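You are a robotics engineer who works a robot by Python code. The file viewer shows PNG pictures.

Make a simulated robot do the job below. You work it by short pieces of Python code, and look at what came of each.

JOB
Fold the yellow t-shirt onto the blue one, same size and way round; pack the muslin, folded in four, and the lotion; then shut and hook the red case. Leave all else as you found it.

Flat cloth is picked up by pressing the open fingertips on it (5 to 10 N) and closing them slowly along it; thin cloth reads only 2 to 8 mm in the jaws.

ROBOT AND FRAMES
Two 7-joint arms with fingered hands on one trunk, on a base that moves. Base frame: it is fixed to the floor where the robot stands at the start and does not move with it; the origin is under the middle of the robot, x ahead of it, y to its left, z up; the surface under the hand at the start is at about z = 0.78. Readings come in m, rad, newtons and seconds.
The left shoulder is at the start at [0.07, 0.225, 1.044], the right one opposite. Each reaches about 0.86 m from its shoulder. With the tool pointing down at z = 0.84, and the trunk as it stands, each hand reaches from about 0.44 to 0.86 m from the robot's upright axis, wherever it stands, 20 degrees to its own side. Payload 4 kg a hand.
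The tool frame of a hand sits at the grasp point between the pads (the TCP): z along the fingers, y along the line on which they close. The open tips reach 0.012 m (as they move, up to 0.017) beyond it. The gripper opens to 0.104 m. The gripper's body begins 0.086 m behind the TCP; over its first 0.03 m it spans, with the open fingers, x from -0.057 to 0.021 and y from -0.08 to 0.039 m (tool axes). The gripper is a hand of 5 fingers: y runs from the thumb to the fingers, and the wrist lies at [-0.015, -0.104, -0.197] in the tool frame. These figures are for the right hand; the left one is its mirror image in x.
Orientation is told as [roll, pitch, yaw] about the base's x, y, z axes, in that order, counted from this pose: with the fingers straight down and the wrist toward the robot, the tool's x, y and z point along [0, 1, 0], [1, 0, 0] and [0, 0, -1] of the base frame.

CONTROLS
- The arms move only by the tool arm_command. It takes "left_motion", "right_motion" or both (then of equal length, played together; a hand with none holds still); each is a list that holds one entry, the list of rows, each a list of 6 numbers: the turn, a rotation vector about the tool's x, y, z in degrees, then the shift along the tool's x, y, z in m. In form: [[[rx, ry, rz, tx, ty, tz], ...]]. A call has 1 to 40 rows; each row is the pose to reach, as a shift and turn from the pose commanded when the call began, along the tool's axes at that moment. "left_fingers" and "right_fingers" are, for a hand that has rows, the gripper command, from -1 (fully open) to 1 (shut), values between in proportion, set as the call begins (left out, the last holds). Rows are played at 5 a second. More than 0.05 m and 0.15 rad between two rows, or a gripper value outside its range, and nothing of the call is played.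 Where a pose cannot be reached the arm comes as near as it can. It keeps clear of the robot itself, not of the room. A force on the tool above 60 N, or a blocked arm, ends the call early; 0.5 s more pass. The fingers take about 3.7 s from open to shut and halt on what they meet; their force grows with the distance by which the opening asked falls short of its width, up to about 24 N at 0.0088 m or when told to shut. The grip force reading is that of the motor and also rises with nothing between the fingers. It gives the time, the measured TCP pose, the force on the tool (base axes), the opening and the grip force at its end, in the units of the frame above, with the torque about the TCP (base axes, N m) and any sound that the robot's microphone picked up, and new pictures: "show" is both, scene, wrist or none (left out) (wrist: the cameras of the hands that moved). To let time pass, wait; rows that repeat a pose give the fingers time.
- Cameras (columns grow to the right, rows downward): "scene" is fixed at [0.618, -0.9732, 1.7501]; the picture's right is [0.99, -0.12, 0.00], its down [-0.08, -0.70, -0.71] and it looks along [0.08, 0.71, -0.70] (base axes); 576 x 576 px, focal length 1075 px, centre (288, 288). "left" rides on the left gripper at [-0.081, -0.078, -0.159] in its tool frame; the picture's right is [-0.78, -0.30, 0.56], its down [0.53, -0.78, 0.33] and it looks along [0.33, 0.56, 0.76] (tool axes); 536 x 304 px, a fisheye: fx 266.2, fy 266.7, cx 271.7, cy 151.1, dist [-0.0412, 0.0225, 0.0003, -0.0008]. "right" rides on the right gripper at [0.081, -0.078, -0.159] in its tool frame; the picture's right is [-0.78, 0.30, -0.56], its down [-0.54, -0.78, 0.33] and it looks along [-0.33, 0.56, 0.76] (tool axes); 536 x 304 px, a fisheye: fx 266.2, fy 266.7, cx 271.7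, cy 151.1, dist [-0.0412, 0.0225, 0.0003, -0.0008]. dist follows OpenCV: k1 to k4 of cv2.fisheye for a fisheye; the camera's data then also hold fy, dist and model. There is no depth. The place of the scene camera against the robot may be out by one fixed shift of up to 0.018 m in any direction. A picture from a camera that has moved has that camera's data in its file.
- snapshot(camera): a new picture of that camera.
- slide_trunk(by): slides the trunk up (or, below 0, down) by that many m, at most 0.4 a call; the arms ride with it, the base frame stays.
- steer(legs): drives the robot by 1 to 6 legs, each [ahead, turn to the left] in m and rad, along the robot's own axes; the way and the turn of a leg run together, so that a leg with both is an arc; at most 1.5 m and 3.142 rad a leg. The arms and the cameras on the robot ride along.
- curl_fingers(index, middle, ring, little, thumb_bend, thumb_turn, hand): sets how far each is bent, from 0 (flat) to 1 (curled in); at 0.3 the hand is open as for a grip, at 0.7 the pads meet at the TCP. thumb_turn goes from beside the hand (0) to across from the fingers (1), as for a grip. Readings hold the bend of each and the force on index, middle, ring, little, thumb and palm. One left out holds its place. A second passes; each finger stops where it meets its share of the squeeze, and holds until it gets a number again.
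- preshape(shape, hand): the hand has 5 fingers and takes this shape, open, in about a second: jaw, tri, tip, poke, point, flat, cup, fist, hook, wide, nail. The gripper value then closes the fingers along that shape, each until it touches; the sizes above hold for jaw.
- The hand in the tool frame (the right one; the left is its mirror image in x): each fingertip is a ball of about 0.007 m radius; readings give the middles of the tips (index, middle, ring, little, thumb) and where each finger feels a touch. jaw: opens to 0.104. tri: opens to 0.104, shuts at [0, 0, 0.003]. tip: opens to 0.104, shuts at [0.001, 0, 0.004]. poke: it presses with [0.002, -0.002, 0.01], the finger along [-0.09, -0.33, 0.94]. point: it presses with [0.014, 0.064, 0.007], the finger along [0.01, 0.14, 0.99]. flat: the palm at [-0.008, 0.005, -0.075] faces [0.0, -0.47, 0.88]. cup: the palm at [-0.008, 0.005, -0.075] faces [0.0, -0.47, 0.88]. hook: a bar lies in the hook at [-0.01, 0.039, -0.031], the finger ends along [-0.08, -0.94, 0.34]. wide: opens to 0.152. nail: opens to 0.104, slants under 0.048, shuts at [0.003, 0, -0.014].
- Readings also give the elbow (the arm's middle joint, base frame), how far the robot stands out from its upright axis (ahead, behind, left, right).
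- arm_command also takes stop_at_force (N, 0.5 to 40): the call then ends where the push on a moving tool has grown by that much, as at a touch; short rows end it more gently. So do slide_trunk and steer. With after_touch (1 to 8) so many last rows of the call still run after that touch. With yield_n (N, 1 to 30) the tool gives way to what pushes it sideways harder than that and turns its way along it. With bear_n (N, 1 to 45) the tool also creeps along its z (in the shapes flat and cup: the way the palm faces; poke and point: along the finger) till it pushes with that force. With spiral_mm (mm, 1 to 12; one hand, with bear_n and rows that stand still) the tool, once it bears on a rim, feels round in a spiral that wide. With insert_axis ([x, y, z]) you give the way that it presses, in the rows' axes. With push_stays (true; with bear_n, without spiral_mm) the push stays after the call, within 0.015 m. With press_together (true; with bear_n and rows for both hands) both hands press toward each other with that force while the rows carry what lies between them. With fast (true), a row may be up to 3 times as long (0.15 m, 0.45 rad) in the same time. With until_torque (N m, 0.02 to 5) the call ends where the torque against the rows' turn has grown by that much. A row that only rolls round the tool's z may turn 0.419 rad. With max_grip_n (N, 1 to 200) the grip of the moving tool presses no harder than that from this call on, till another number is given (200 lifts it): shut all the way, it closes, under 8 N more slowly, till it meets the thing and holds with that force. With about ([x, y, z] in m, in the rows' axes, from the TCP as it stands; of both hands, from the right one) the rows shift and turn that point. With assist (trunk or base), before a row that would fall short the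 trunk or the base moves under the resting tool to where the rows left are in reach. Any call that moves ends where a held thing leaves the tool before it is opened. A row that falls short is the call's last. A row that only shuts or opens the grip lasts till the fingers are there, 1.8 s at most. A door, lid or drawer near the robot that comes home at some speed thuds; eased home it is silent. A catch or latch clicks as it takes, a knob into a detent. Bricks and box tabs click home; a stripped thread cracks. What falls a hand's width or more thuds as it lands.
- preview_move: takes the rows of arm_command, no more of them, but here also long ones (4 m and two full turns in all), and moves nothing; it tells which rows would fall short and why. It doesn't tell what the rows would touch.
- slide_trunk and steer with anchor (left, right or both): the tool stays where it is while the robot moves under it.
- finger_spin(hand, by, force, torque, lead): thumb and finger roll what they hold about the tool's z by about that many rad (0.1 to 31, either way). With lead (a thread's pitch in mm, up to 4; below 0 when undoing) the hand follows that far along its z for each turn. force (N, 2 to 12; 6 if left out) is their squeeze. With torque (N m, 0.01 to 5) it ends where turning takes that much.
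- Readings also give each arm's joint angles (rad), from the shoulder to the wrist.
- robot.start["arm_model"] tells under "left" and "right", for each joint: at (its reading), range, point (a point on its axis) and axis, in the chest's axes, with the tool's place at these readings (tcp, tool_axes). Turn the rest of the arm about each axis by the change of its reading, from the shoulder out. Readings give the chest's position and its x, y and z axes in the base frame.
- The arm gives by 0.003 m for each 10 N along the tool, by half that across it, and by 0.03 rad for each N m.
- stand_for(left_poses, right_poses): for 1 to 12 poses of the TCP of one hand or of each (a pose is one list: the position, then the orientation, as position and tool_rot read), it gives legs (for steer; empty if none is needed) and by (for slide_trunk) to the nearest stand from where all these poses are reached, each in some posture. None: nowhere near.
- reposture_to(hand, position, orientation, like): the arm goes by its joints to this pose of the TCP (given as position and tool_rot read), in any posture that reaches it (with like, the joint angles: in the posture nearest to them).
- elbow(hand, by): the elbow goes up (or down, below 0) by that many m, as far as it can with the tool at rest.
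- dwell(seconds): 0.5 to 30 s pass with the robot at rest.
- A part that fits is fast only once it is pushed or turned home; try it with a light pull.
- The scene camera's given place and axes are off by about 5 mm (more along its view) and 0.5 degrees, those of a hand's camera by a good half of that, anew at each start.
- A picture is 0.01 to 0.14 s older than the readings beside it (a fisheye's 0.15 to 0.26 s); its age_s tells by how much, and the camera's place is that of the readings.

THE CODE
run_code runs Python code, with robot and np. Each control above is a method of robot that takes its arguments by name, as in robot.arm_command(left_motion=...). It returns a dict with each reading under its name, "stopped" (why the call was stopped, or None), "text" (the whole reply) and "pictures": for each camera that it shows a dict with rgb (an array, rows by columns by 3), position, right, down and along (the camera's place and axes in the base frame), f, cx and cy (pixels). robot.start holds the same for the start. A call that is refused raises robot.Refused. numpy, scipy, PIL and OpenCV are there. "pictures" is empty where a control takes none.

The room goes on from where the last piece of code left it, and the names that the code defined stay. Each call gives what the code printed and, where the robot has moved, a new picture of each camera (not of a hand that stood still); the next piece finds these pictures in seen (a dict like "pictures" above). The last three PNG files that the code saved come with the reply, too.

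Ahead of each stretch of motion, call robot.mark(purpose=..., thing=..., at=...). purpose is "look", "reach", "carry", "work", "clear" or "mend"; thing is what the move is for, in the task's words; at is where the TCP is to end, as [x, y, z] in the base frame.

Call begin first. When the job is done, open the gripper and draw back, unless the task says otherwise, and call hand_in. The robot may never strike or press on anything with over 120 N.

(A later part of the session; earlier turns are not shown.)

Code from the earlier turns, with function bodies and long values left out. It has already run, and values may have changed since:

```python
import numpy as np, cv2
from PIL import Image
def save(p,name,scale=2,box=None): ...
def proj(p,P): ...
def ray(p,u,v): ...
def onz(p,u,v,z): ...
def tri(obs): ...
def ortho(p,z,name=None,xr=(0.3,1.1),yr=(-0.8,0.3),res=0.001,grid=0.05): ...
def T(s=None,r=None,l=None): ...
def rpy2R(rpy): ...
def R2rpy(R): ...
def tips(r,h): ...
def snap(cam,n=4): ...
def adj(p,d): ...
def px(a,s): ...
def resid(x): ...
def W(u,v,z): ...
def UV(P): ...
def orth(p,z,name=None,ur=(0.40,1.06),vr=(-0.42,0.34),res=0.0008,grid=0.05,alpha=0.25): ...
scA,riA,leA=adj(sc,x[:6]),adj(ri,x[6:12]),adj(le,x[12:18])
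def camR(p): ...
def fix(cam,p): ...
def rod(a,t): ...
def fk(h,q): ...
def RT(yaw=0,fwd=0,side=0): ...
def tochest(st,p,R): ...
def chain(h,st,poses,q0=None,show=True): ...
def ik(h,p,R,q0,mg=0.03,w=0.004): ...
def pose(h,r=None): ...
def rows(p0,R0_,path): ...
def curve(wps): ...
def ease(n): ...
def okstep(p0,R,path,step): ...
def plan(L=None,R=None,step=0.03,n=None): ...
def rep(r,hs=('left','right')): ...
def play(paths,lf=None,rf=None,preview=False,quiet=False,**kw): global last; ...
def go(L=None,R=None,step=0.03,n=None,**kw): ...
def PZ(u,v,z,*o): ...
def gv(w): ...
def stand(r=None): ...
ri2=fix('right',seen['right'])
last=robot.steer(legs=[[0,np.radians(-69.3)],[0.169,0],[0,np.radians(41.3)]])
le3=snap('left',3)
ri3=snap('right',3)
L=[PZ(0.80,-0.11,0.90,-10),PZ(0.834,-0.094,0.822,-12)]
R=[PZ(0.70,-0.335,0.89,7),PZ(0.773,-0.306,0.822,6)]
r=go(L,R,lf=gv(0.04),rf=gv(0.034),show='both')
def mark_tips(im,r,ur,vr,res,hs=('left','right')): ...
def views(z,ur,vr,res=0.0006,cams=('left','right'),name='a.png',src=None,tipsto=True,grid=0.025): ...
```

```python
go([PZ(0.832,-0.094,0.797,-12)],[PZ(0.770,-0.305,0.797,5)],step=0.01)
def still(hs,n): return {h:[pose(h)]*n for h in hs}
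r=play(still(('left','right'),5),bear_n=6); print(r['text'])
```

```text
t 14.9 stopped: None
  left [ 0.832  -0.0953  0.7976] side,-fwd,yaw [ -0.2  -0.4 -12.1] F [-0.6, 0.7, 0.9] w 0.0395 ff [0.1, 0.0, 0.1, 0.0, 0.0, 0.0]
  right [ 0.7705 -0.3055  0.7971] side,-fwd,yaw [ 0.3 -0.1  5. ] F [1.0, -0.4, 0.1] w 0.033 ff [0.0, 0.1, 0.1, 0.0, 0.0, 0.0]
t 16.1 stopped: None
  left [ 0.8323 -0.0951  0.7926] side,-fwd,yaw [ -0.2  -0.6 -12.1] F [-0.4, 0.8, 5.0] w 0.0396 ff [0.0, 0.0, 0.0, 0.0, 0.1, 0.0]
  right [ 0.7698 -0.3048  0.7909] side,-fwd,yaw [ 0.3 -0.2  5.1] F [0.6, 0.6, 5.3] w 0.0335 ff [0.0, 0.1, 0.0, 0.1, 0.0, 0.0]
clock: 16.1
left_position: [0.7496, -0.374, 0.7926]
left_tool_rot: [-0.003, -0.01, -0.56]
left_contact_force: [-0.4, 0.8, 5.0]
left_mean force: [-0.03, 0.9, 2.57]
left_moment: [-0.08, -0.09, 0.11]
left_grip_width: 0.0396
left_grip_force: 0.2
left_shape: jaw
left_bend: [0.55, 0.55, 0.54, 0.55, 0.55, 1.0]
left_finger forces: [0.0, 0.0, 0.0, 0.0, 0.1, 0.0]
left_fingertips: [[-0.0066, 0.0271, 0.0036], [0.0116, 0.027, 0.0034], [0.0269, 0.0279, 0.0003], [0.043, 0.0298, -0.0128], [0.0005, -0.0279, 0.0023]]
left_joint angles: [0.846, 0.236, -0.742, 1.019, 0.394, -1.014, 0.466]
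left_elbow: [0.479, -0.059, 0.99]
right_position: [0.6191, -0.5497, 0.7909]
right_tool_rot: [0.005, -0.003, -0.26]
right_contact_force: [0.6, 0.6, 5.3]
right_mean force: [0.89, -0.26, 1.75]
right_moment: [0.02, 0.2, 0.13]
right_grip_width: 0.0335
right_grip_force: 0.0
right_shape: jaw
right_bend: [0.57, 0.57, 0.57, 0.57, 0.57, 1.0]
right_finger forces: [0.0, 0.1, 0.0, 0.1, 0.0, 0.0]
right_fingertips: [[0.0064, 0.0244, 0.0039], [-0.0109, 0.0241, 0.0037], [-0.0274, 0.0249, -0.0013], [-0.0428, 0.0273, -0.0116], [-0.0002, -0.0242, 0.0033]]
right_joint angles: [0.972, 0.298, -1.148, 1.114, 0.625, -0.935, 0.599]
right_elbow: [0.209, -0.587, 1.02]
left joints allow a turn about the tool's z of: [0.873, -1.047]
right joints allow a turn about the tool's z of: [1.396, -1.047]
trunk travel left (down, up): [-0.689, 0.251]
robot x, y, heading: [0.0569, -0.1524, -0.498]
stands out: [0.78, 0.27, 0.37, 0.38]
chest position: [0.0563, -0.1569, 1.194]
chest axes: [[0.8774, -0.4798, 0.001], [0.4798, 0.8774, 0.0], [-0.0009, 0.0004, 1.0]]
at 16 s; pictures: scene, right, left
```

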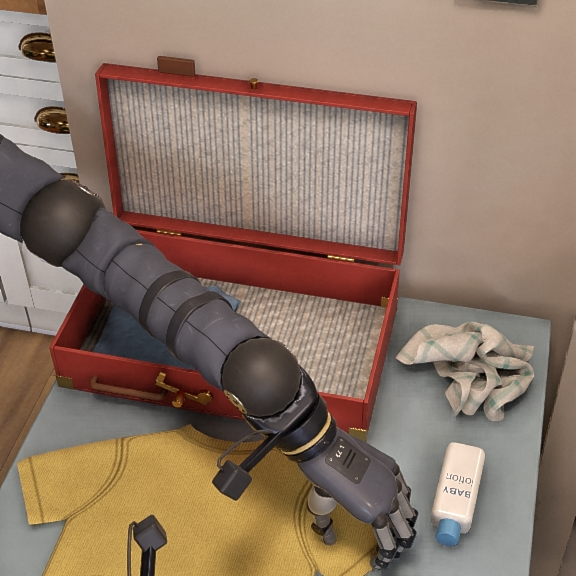

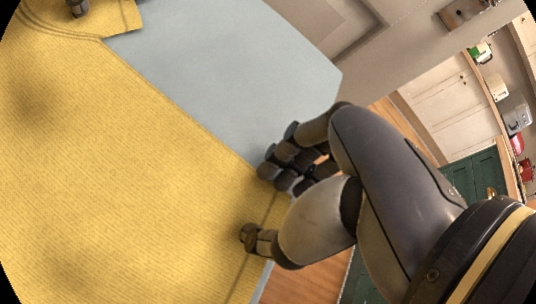

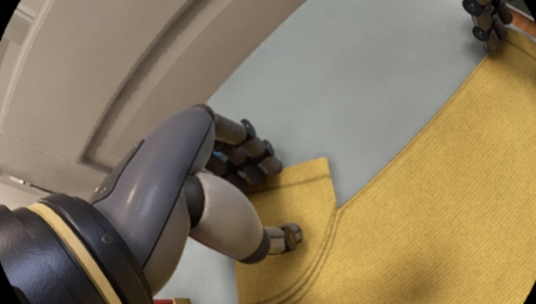

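```python
def slide(h,dy,n,m):
    p,R=pose(h); y=R[:,1].copy(); y[2]=0
    return [(p+y*dy*min(1,(i+1)/m),R) for i in range(n)]
robot.mark(purpose='work',thing='yellow t-shirt: fold the far side in',at=W(0.645,-0.095,0.805).tolist())
r=play({'left':slide('left',-0.016,10,7),'right':slide('right',-0.013,10,6)},lf=1,rf=1,bear_n=7,show='both')
for h in ('left','right'): print(r[h+'_grip_force'],r[h+'_fingertips'])
save(r['pictures']['left'],'a.png',4,(150,100,400,300)); save(r['pictures']['right'],'b.png',4,(150,100,400,300))
```

```text
t 18.6 stopped: None
  left [ 0.8165 -0.0924  0.7929] side,-fwd,yaw [ -0.2  -0.8 -12.2] F [-0.4, 0.2, 5.3] w 0.0 ff [0.0, 0.0, 0.0, 0.0, 0.0, 0.0]
  right [ 0.757  -0.3053  0.7906] side,-fwd,yaw [ 0.3 -0.3  5.1] F [0.7, 0.5, 6.6] w 0.0 ff [0.1, 0.0, 0.0, 0.0, 0.0, 0.1]
23.7 [[-0.0041, 0.0052, 0.0055], [0.0114, 0.002, 0.0042], [0.0272, -0.0002, 0.0011], [0.044, 0.0017, -0.0122], [0.0005, -0.0082, 0.0035]]
24.3 [[0.0071, 0.0018, 0.0041], [-0.0118, 0.0013, 0.0044], [-0.0275, 0.0007, 0.0017], [-0.0432, 0.0023, -0.0116], [0.0004, -0.0083, 0.0031]]
at 19 s; pictures: scene, right, left, a.png, b.png
```

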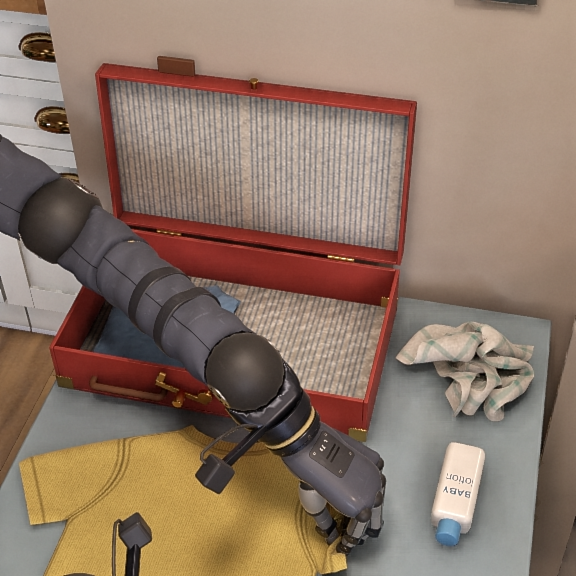

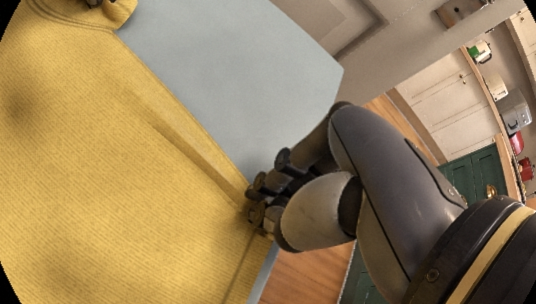

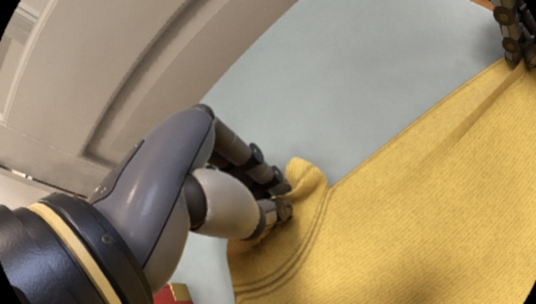

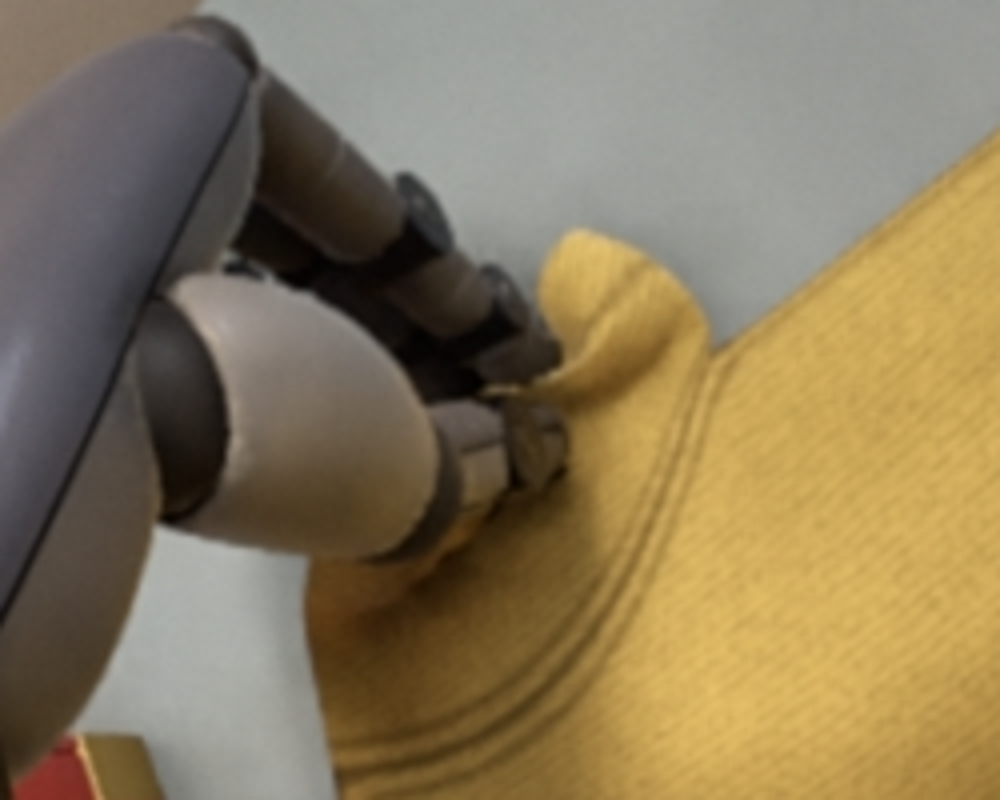

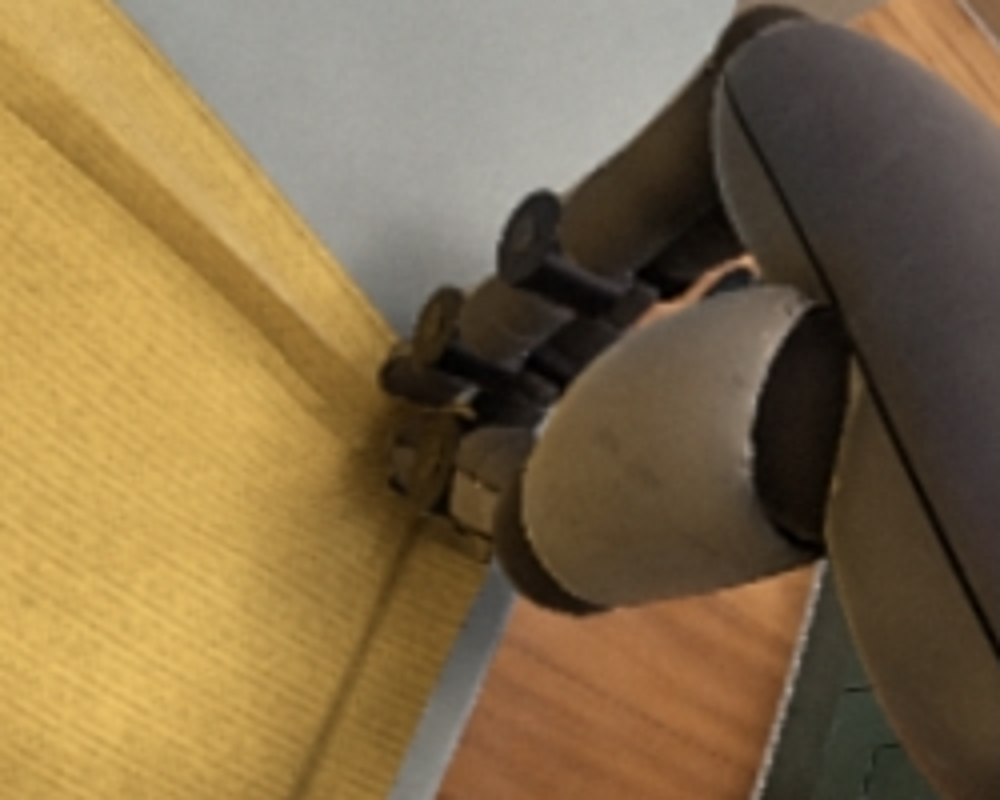

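```python
L=[PZ(0.808,-0.092,0.822,-11,4),PZ(0.78,-0.092,0.848,-10,10),PZ(0.74,-0.092,0.858,-9,17)]
R=[PZ(0.755,-0.305,0.800,5,4),PZ(0.748,-0.305,0.808,5,10),PZ(0.738,-0.305,0.811,5,17)]
r=go(L,R,step=0.018,show='both')
save(r['pictures']['left'],'a.png',2.5); save(r['pictures']['right'],'b.png',2.5)
```

```text
t 23.5 stopped: None
  left [ 0.7402 -0.09    0.8532] side,-fwd,yaw [  0.1 -16.7  -9.1] F [-0.2, 1.0, -0.6] w 0.0 ff [0.0, 0.0, 0.1, 0.0, 0.1, 0.0]
  right [ 0.7378 -0.3057  0.8067] side,-fwd,yaw [ -0.1 -16.6   4.9] F [0.6, -0.3, -0.8] w 0.0 ff [0.0, 0.0, 0.0, 0.0, 0.0, 0.1]
at 24 s; pictures: scene, right, left, a.png, b.png
```

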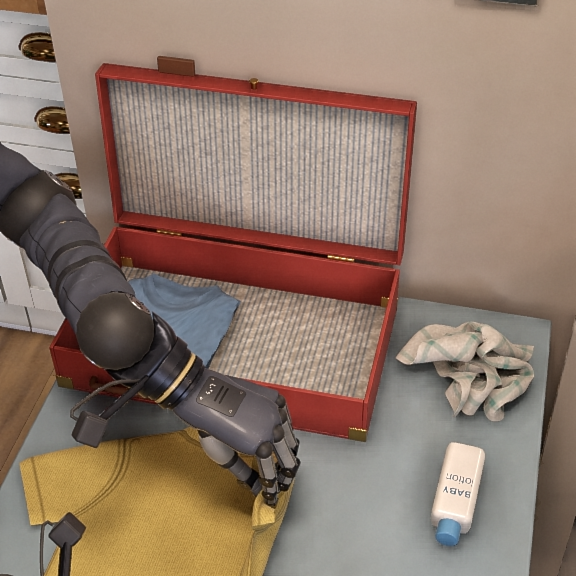

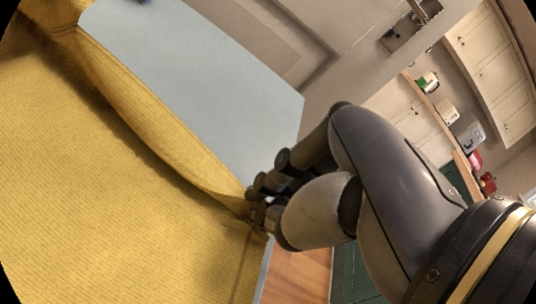

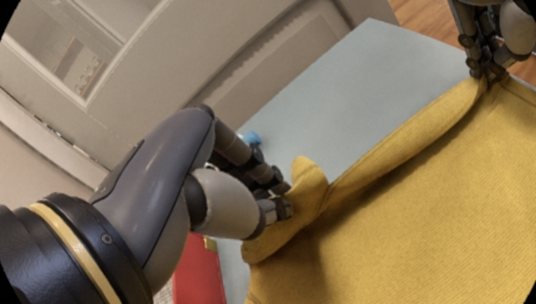

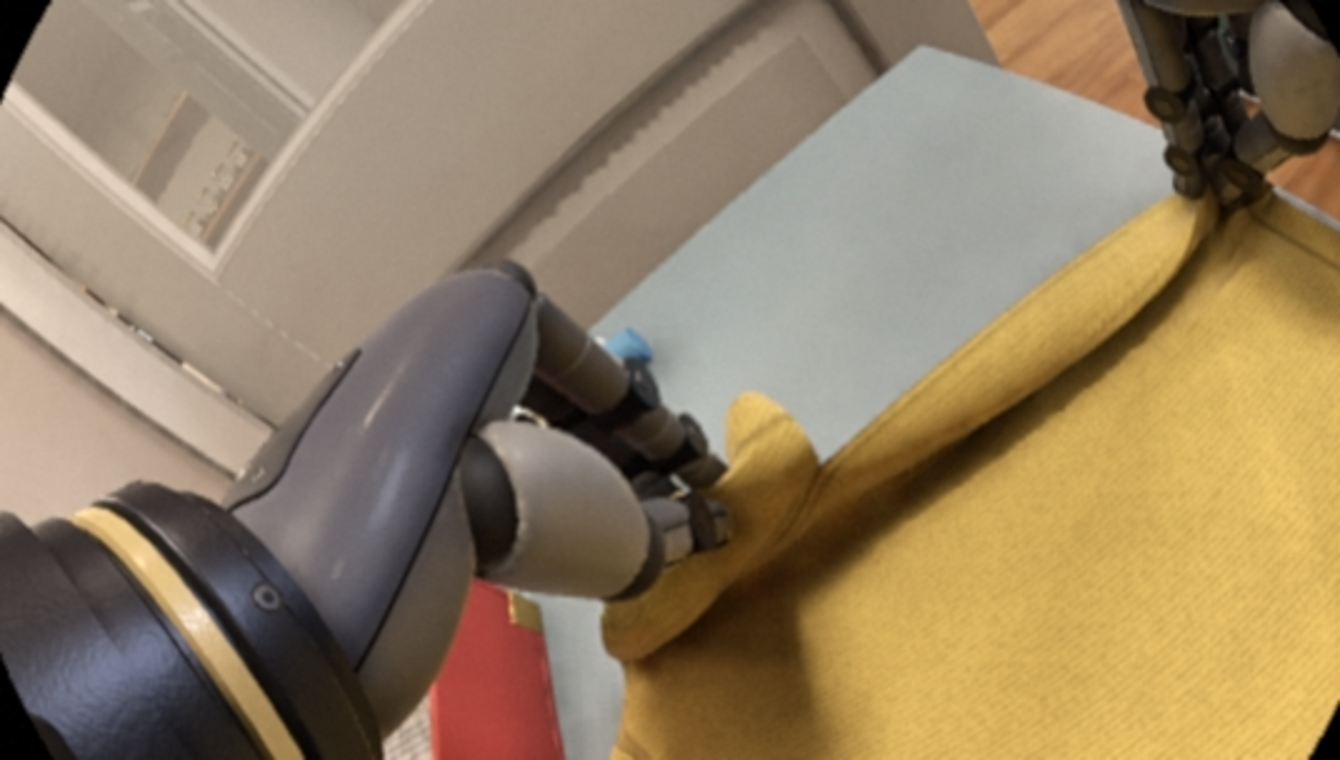

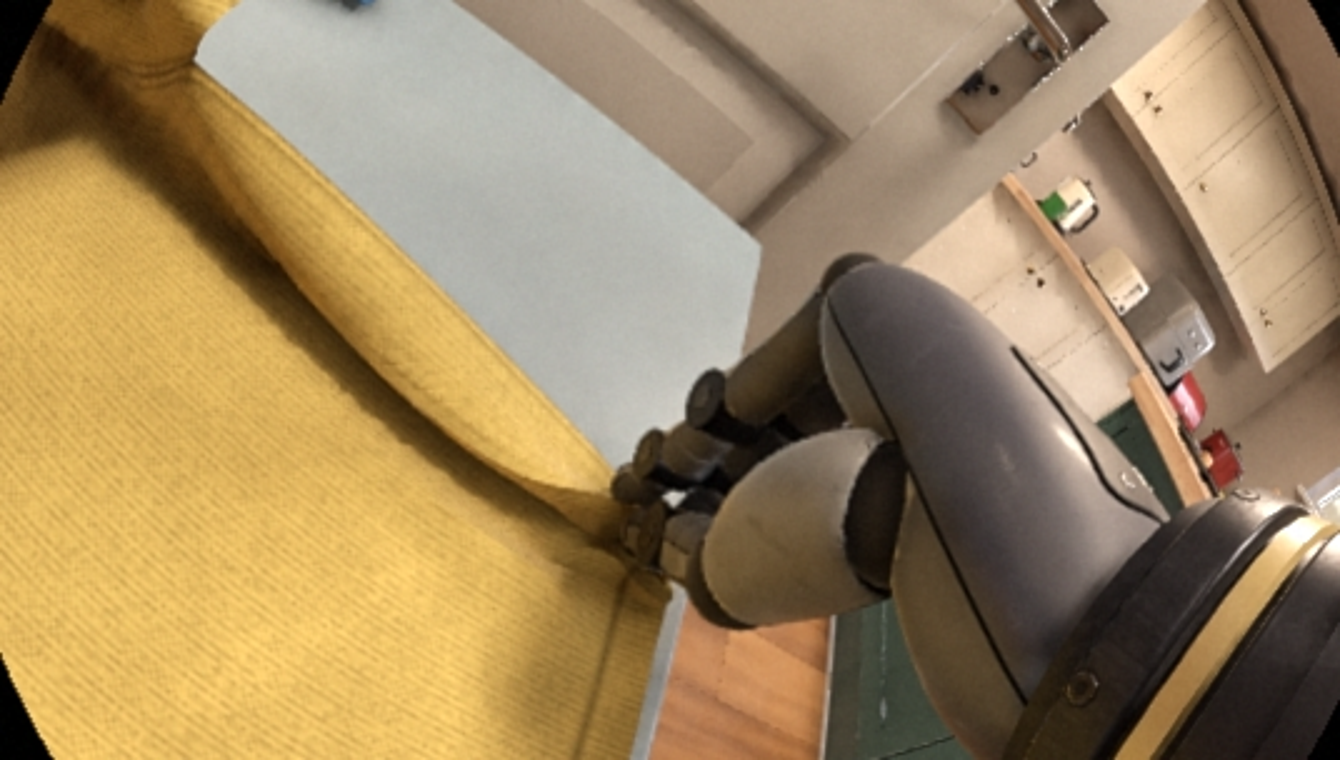

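```python
L=[PZ(0.70,-0.091,0.845,-8,25),PZ(0.672,-0.091,0.825,-7,32),PZ(0.655,-0.091,0.806,-6,36)]
R=[PZ(0.728,-0.305,0.811,5,25),PZ(0.718,-0.305,0.808,5,32),PZ(0.712,-0.305,0.804,5,36)]
r=go(L,R,step=0.018,show='both')
save(r['pictures']['left'],'a.png',2.5); save(r['pictures']['right'],'b.png',2.5)
views(0.785,(0.5,0.85),(-0.38,0.06),0.0007,cams=('scene','left','right'),name='c.png',src=r['pictures'])
```

```text
t 28.4 stopped: None
  left [ 0.6549 -0.0914  0.8065] side,-fwd,yaw [ -0.1 -35.9  -5.9] F [-0.1, -0.2, -1.0] w 0.0 ff [0.0, 0.0, 0.0, 0.0, 0.0, 0.0]
  right [ 0.7129 -0.3053  0.8039] side,-fwd,yaw [  0.  -36.    4.9] F [0.1, -1.2, 0.7] w 0.0 ff [0.1, 0.0, 0.0, 0.1, 0.1, 0.0]
at 29 s; pictures: scene, right, left, a.png, b.png, c.png
```

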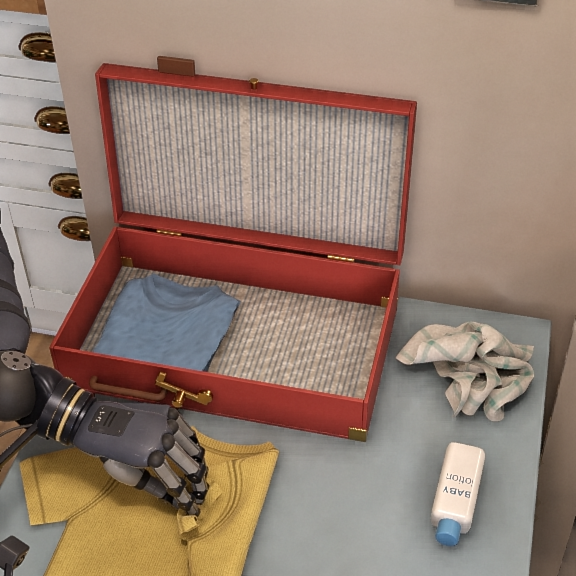

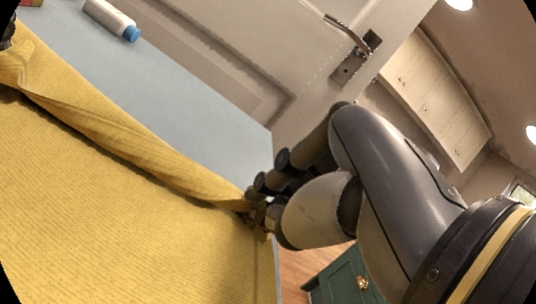

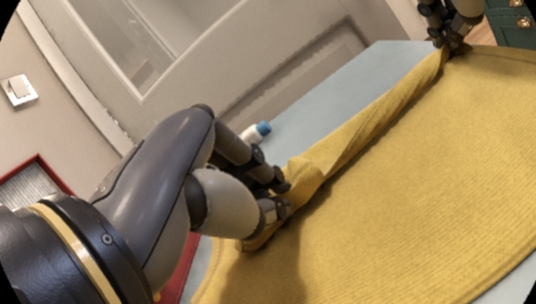

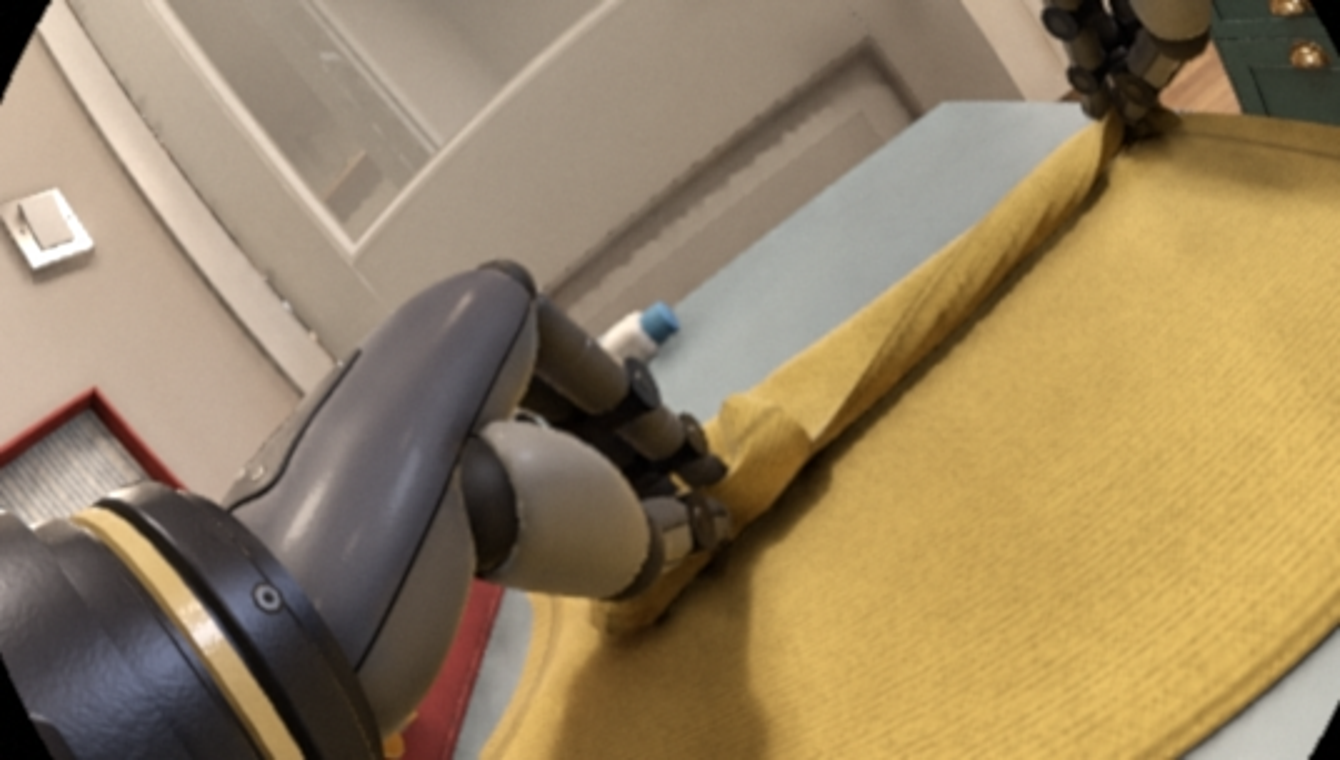

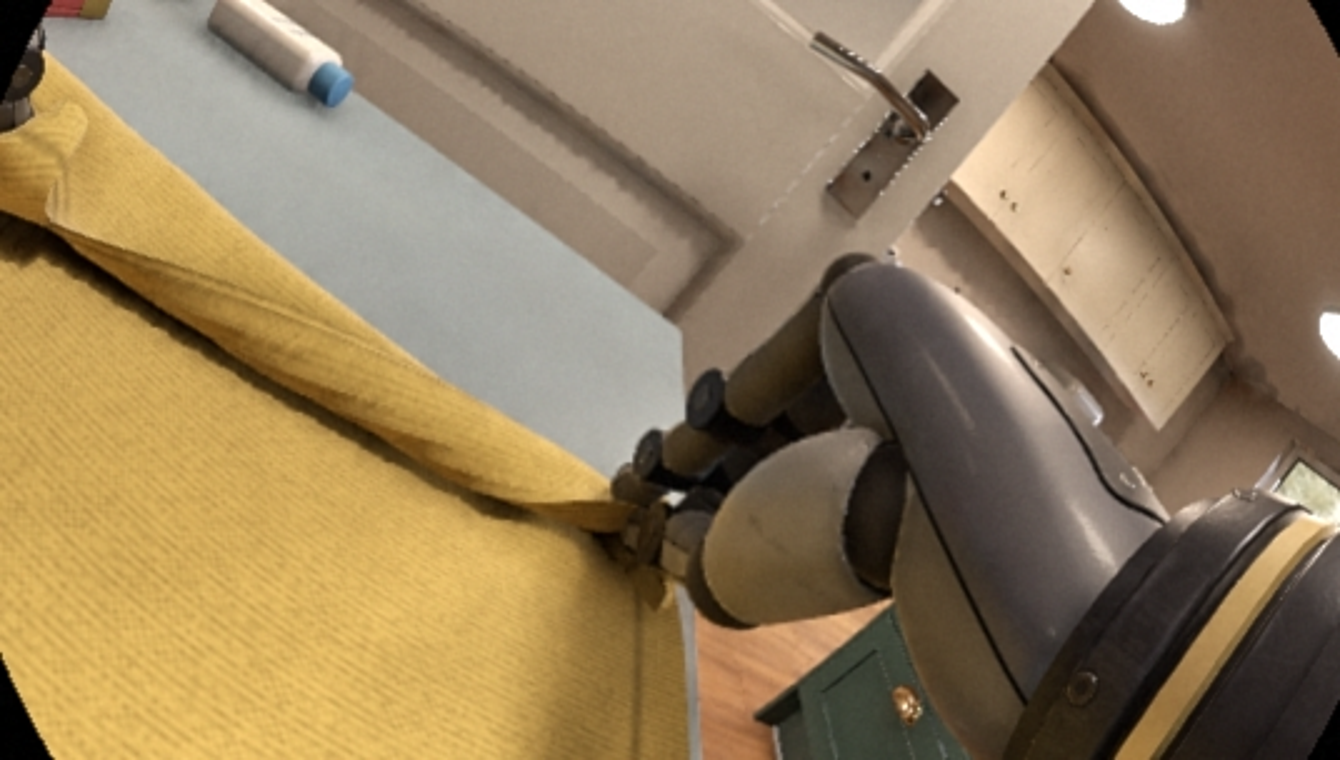

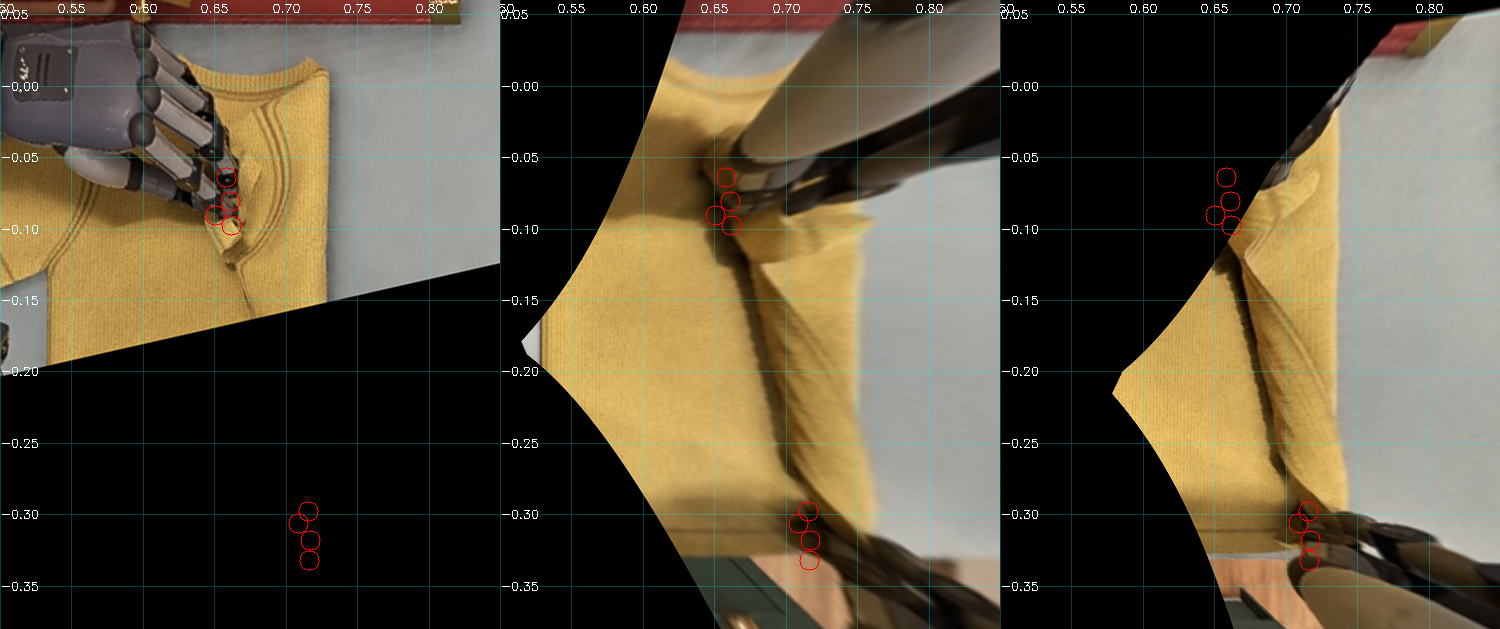

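```python
def seg(h,wps,ns,start=None):
    "straight pieces with given numbers of rows"
    out=[]; a=start or pose(h)
    for b,n in zip(wps,ns):
        f,_=curve([a,b]); out+=[f((i+1)/n) for i in range(n)]; a=b
    return out
P={'left':seg('left',[PZ(0.632,-0.091,0.803,-8,10),PZ(0.585,-0.088,0.801,-8,3),PZ(0.555,-0.088,0.84,-8,0)],[8,5,3]),
   'right':seg('right',[PZ(0.688,-0.303,0.801,5,10),PZ(0.638,-0.303,0.799,5,3),PZ(0.61,-0.305,0.84,6,0)],[8,5,3])}
r=play(P,lf=gv(0.045),rf=gv(0.045),show='both')
save(r['pictures']['left'],'a.png',2.5); save(r['pictures']['right'],'b.png',2.5)
views(0.785,(0.5,0.85),(-0.38,0.06),0.0007,cams=('scene','left','right'),name='c.png',src=r['pictures'])
```

```text
t 33.9 stopped: None
  left [ 0.555  -0.088   0.8403] side,-fwd,yaw [-0.  -0.3 -7.9] F [1.1, 0.9, 0.7] w 0.0447 ff [0.0, 0.0, 0.0, 0.0, 0.0, 0.0]
  right [ 0.6094 -0.3051  0.84  ] side,-fwd,yaw [-0.  -0.2  6.1] F [0.9, 0.5, -0.6] w 0.0458 ff [0.0, 0.0, 0.1, 0.0, 0.1, 0.0]
at 34 s; pictures: scene, right, left, a.png, b.png, c.png
```

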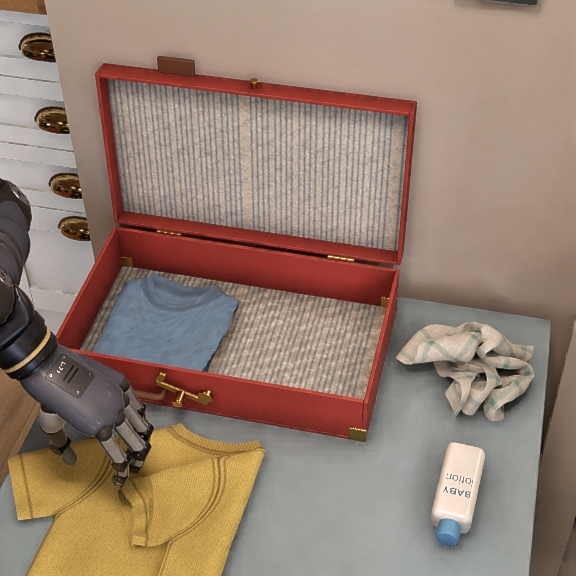

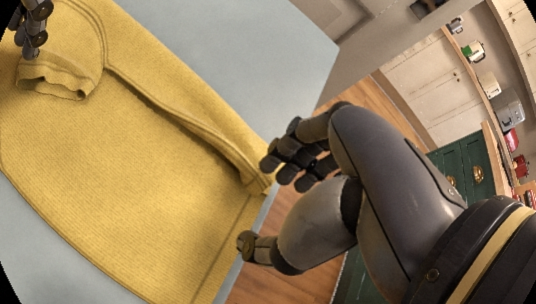

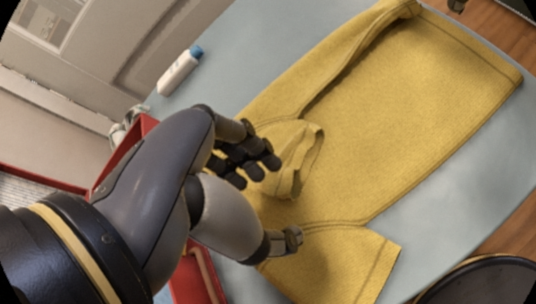

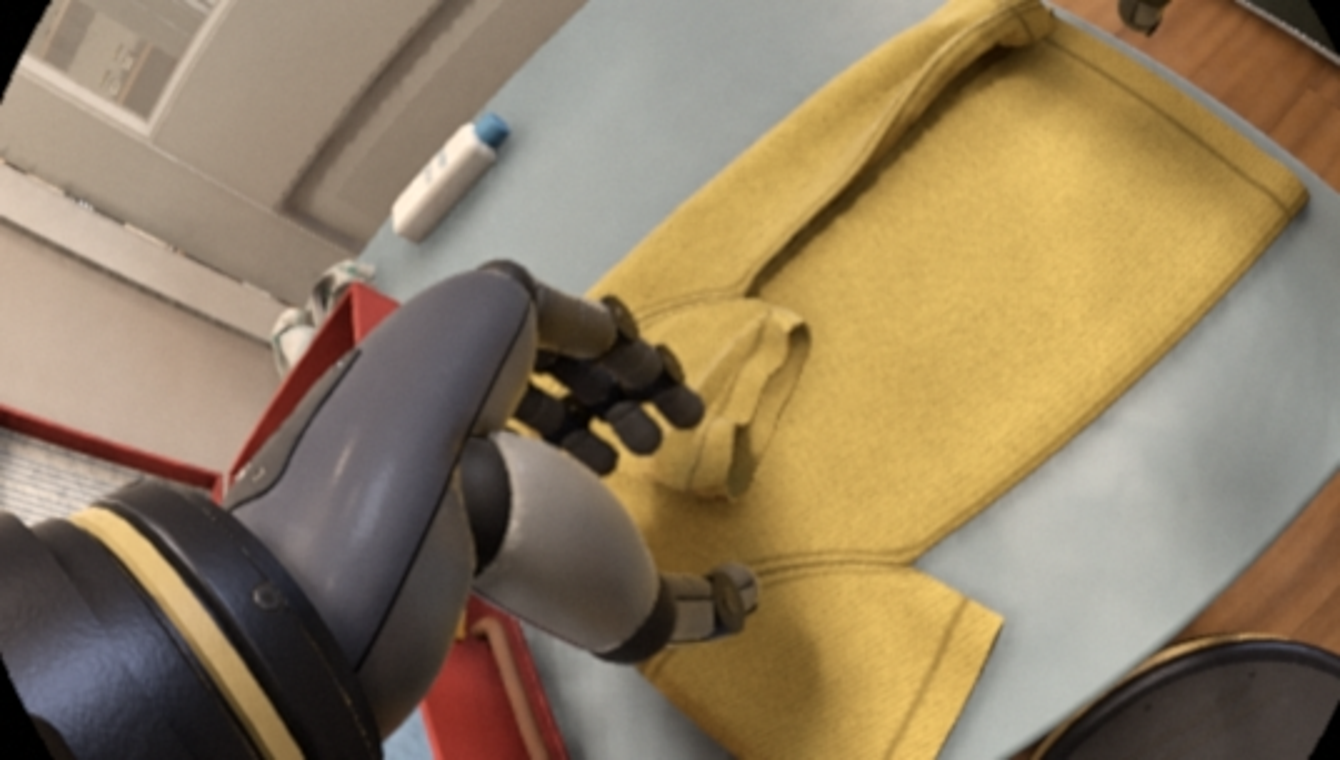

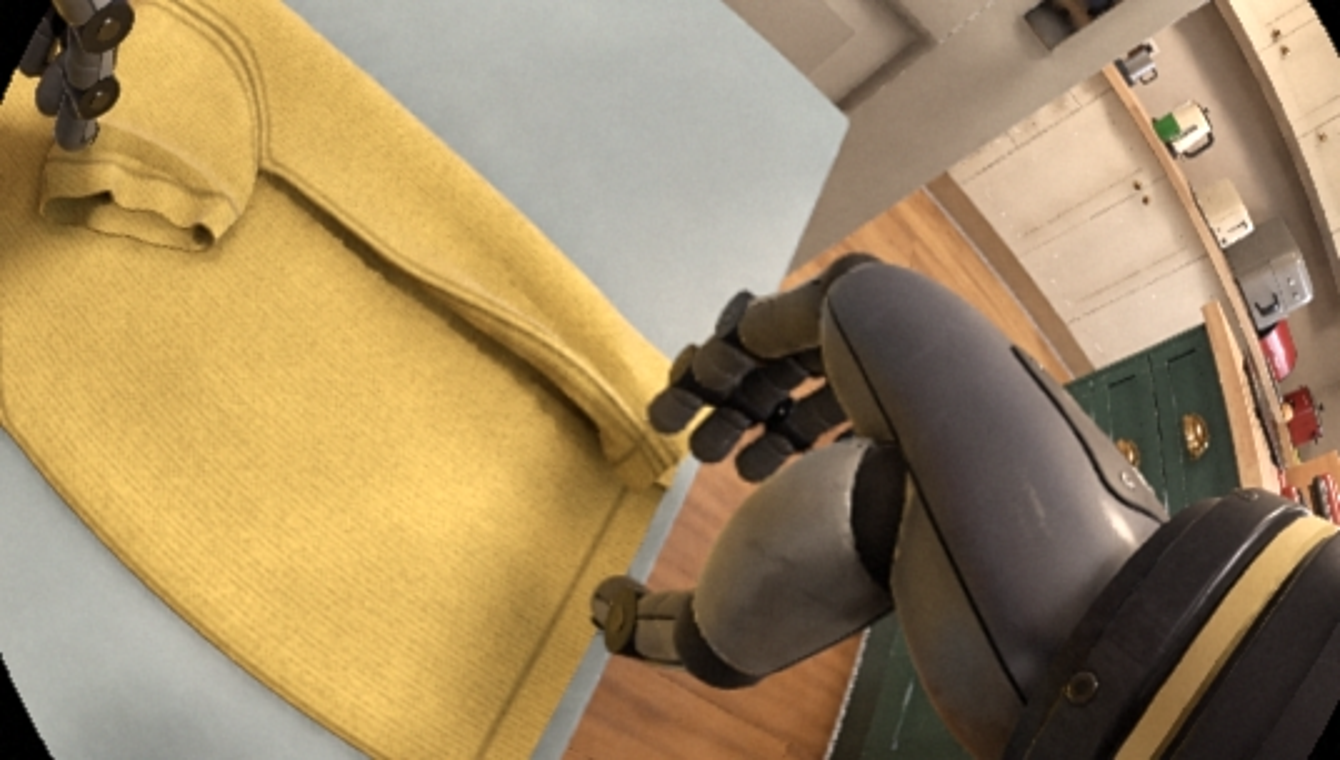

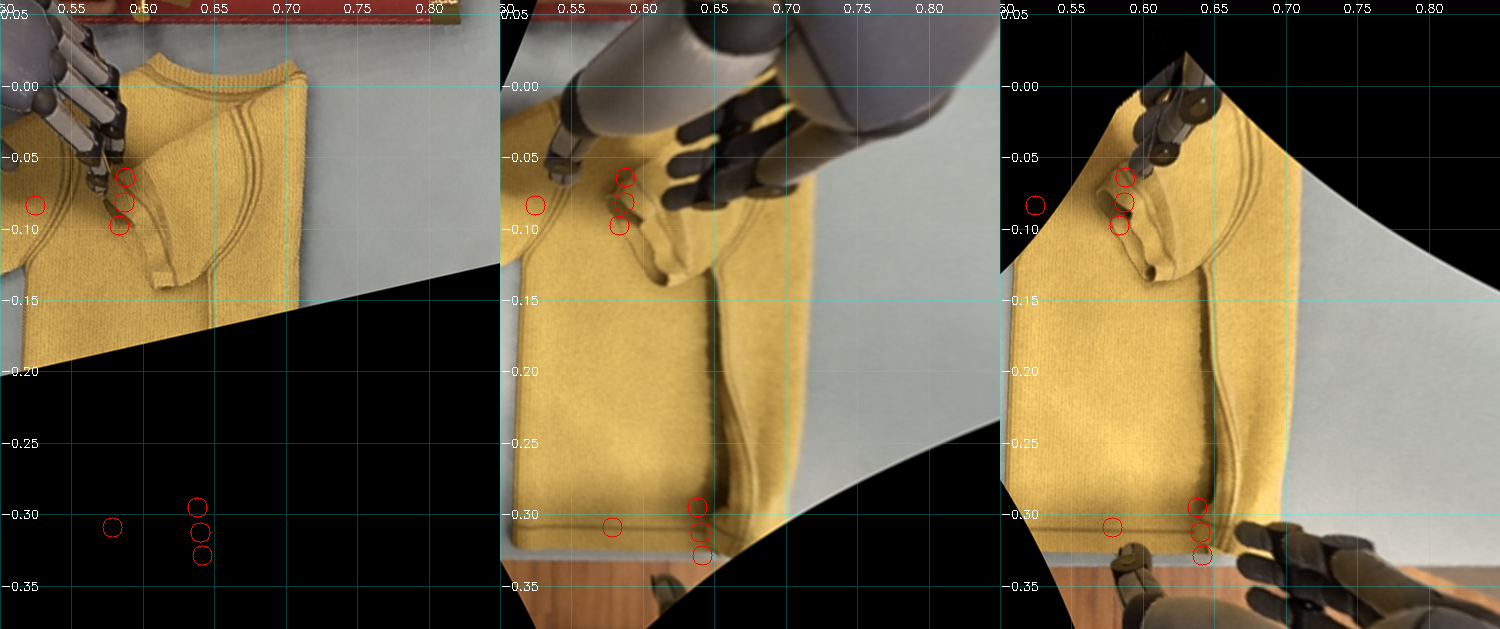

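```python
cur={c:snap(c,3) for c in ('scene','left','right')}
views(0.782,(0.41,0.76),(-0.36,0.06),0.0006,cams=('scene','left'),name='a.png',src=cur,tipsto=False)
views(0.782,(0.41,0.76),(-0.36,0.06),0.0006,cams=('right',),name='b.png',src=cur,tipsto=False)
# blue shirt corners, triangulated
print('blue collar tips',UV(tri([(scA,*px((305,548),2)),(leA,*px((816,694),2.5))])[0]),UV(tri([(scA,*px((434,571),2)),(leA,*px((811,549),2.5))])[0]))
print('blue shoulder',UV(tri([(scA,*px((480,603),2)),(leA,*px((836,486),2.5))])[0]))
orth(leA,0.792,'c.png',(0.44,0.68),(0.03,0.28),0.0004,grid=0.025);
```

```text
blue collar tips [0.5057 0.244  0.7932] [0.5929 0.2429 0.792 ]
blue shoulder [0.6287 0.2244 0.7893]
at 34 s; pictures: a.png, b.png, c.png
```

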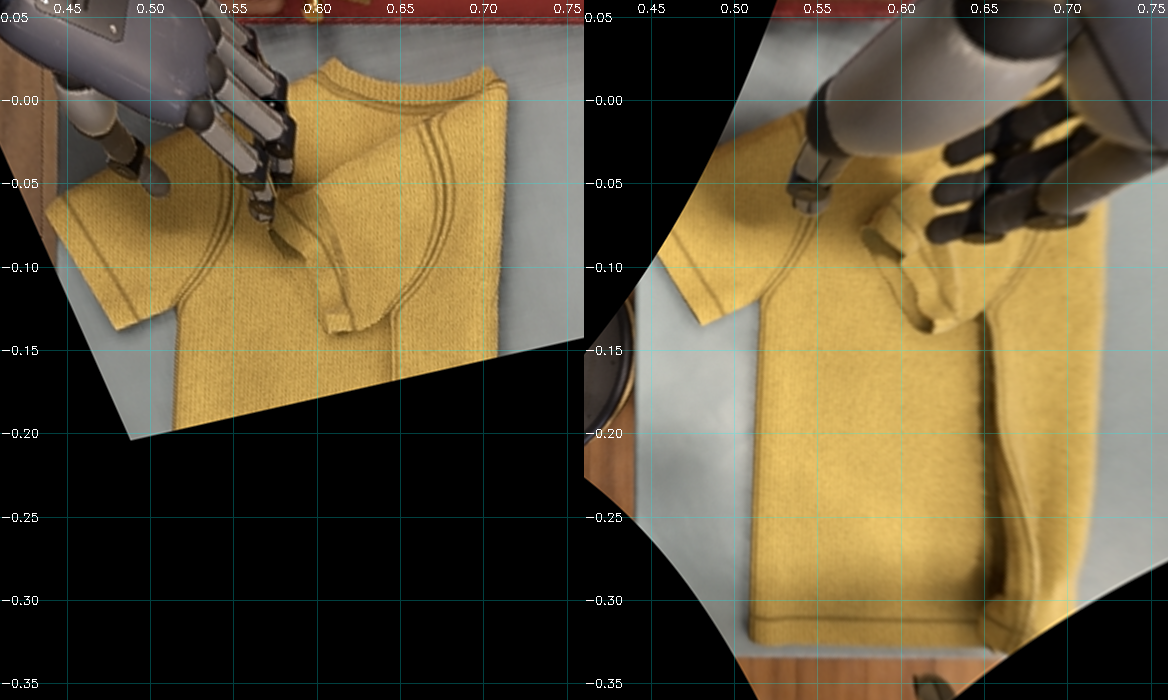

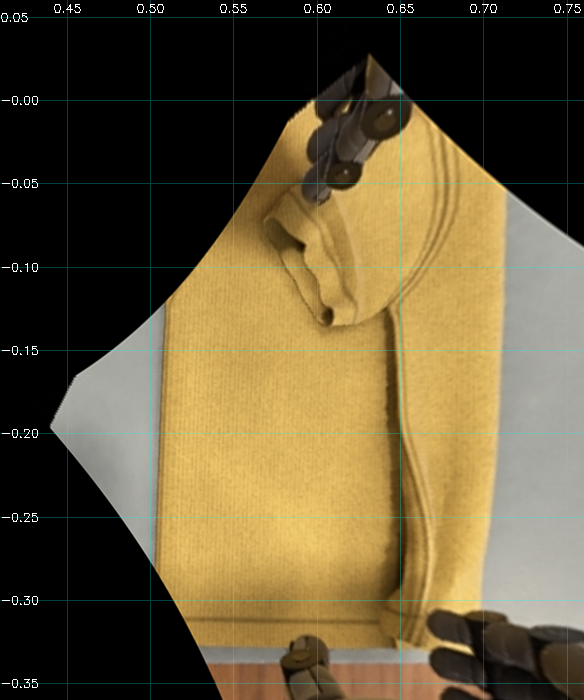

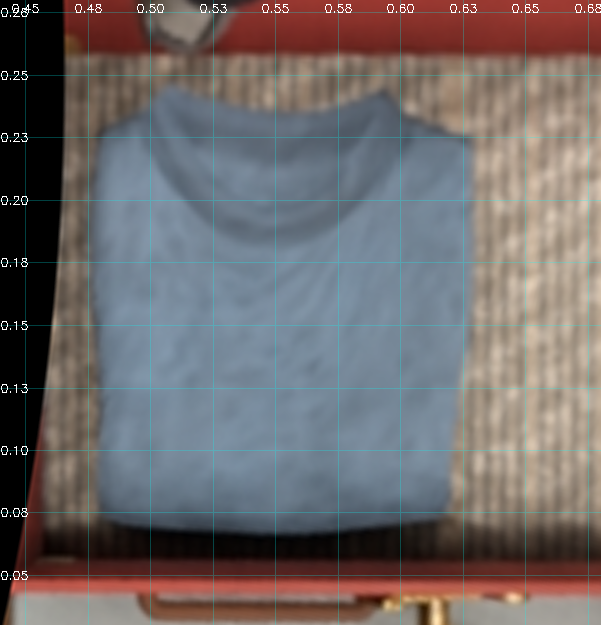

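```python
robot.mark(purpose='reach',thing='yellow t-shirt, near sleeve and hem corner',at=W(0.496,-0.0985,0.793).tolist())
L=[PZ(0.505,-0.097,0.825,-6),PZ(0.496,-0.0985,0.797,-5)]
R=[PZ(0.54,-0.304,0.825,8),PZ(0.529,-0.303,0.797,8)]
go(L,R,preview=True)
go(L,R,step=0.018,lf=gv(0.04),rf=gv(0.03))
r=play(still(('left','right'),4),bear_n=6,show='both')
views(0.782,(0.41,0.76),(-0.36,0.06),0.0006,cams=('left','right'),src=r['pictures'])
```

```text
every row is in reach
left fingertips at the last pose, as now bent (base frame): [[0.457, -0.28, 0.793], [0.464, -0.265, 0.793], [0.471, -0.25, 0.797], [0.479, -0.238, 0.809], [0.405, -0.249, 0.794]]
right fingertips at the last pose, as now bent (base frame): [[0.424, -0.466, 0.793], [0.421, -0.482, 0.793], [0.417, -0.498, 0.797], [0.416, -0.513, 0.809], [0.363, -0.459, 0.794]]
t 35.7 stopped: None
  left [ 0.4956 -0.0977  0.7972] side,-fwd,yaw [ 0.3  0.3 -5. ] F [0.4, 2.5, -0.6] w 0.0413 ff [0.0, 0.1, 0.0, 0.0, 0.0, 0.1]
  right [ 0.5288 -0.3028  0.7965] side,-fwd,yaw [0.  0.2 7.8] F [0.2, -0.7, 1.9] w 0.0303 ff [0.0, 0.0, 0.0, 0.0, 0.0, 0.0]
t 37.0 stopped: None
  left [ 0.4962 -0.0983  0.7927] side,-fwd,yaw [ 0.1  0.  -5. ] F [0.0, 1.4, 9.5] w 0.0391 ff [0.0, 0.0, 0.0, 0.0, 0.1, 0.0]
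  right [ 0.5285 -0.3032  0.7931] side,-fwd,yaw [0.  0.2 7.8] F [0.1, -0.8, 1.4] w 0.0303 ff [0.0, 0.1, 0.0, 0.0, 0.1, 0.0]
at 37 s; pictures: scene, right, left, a.png
```

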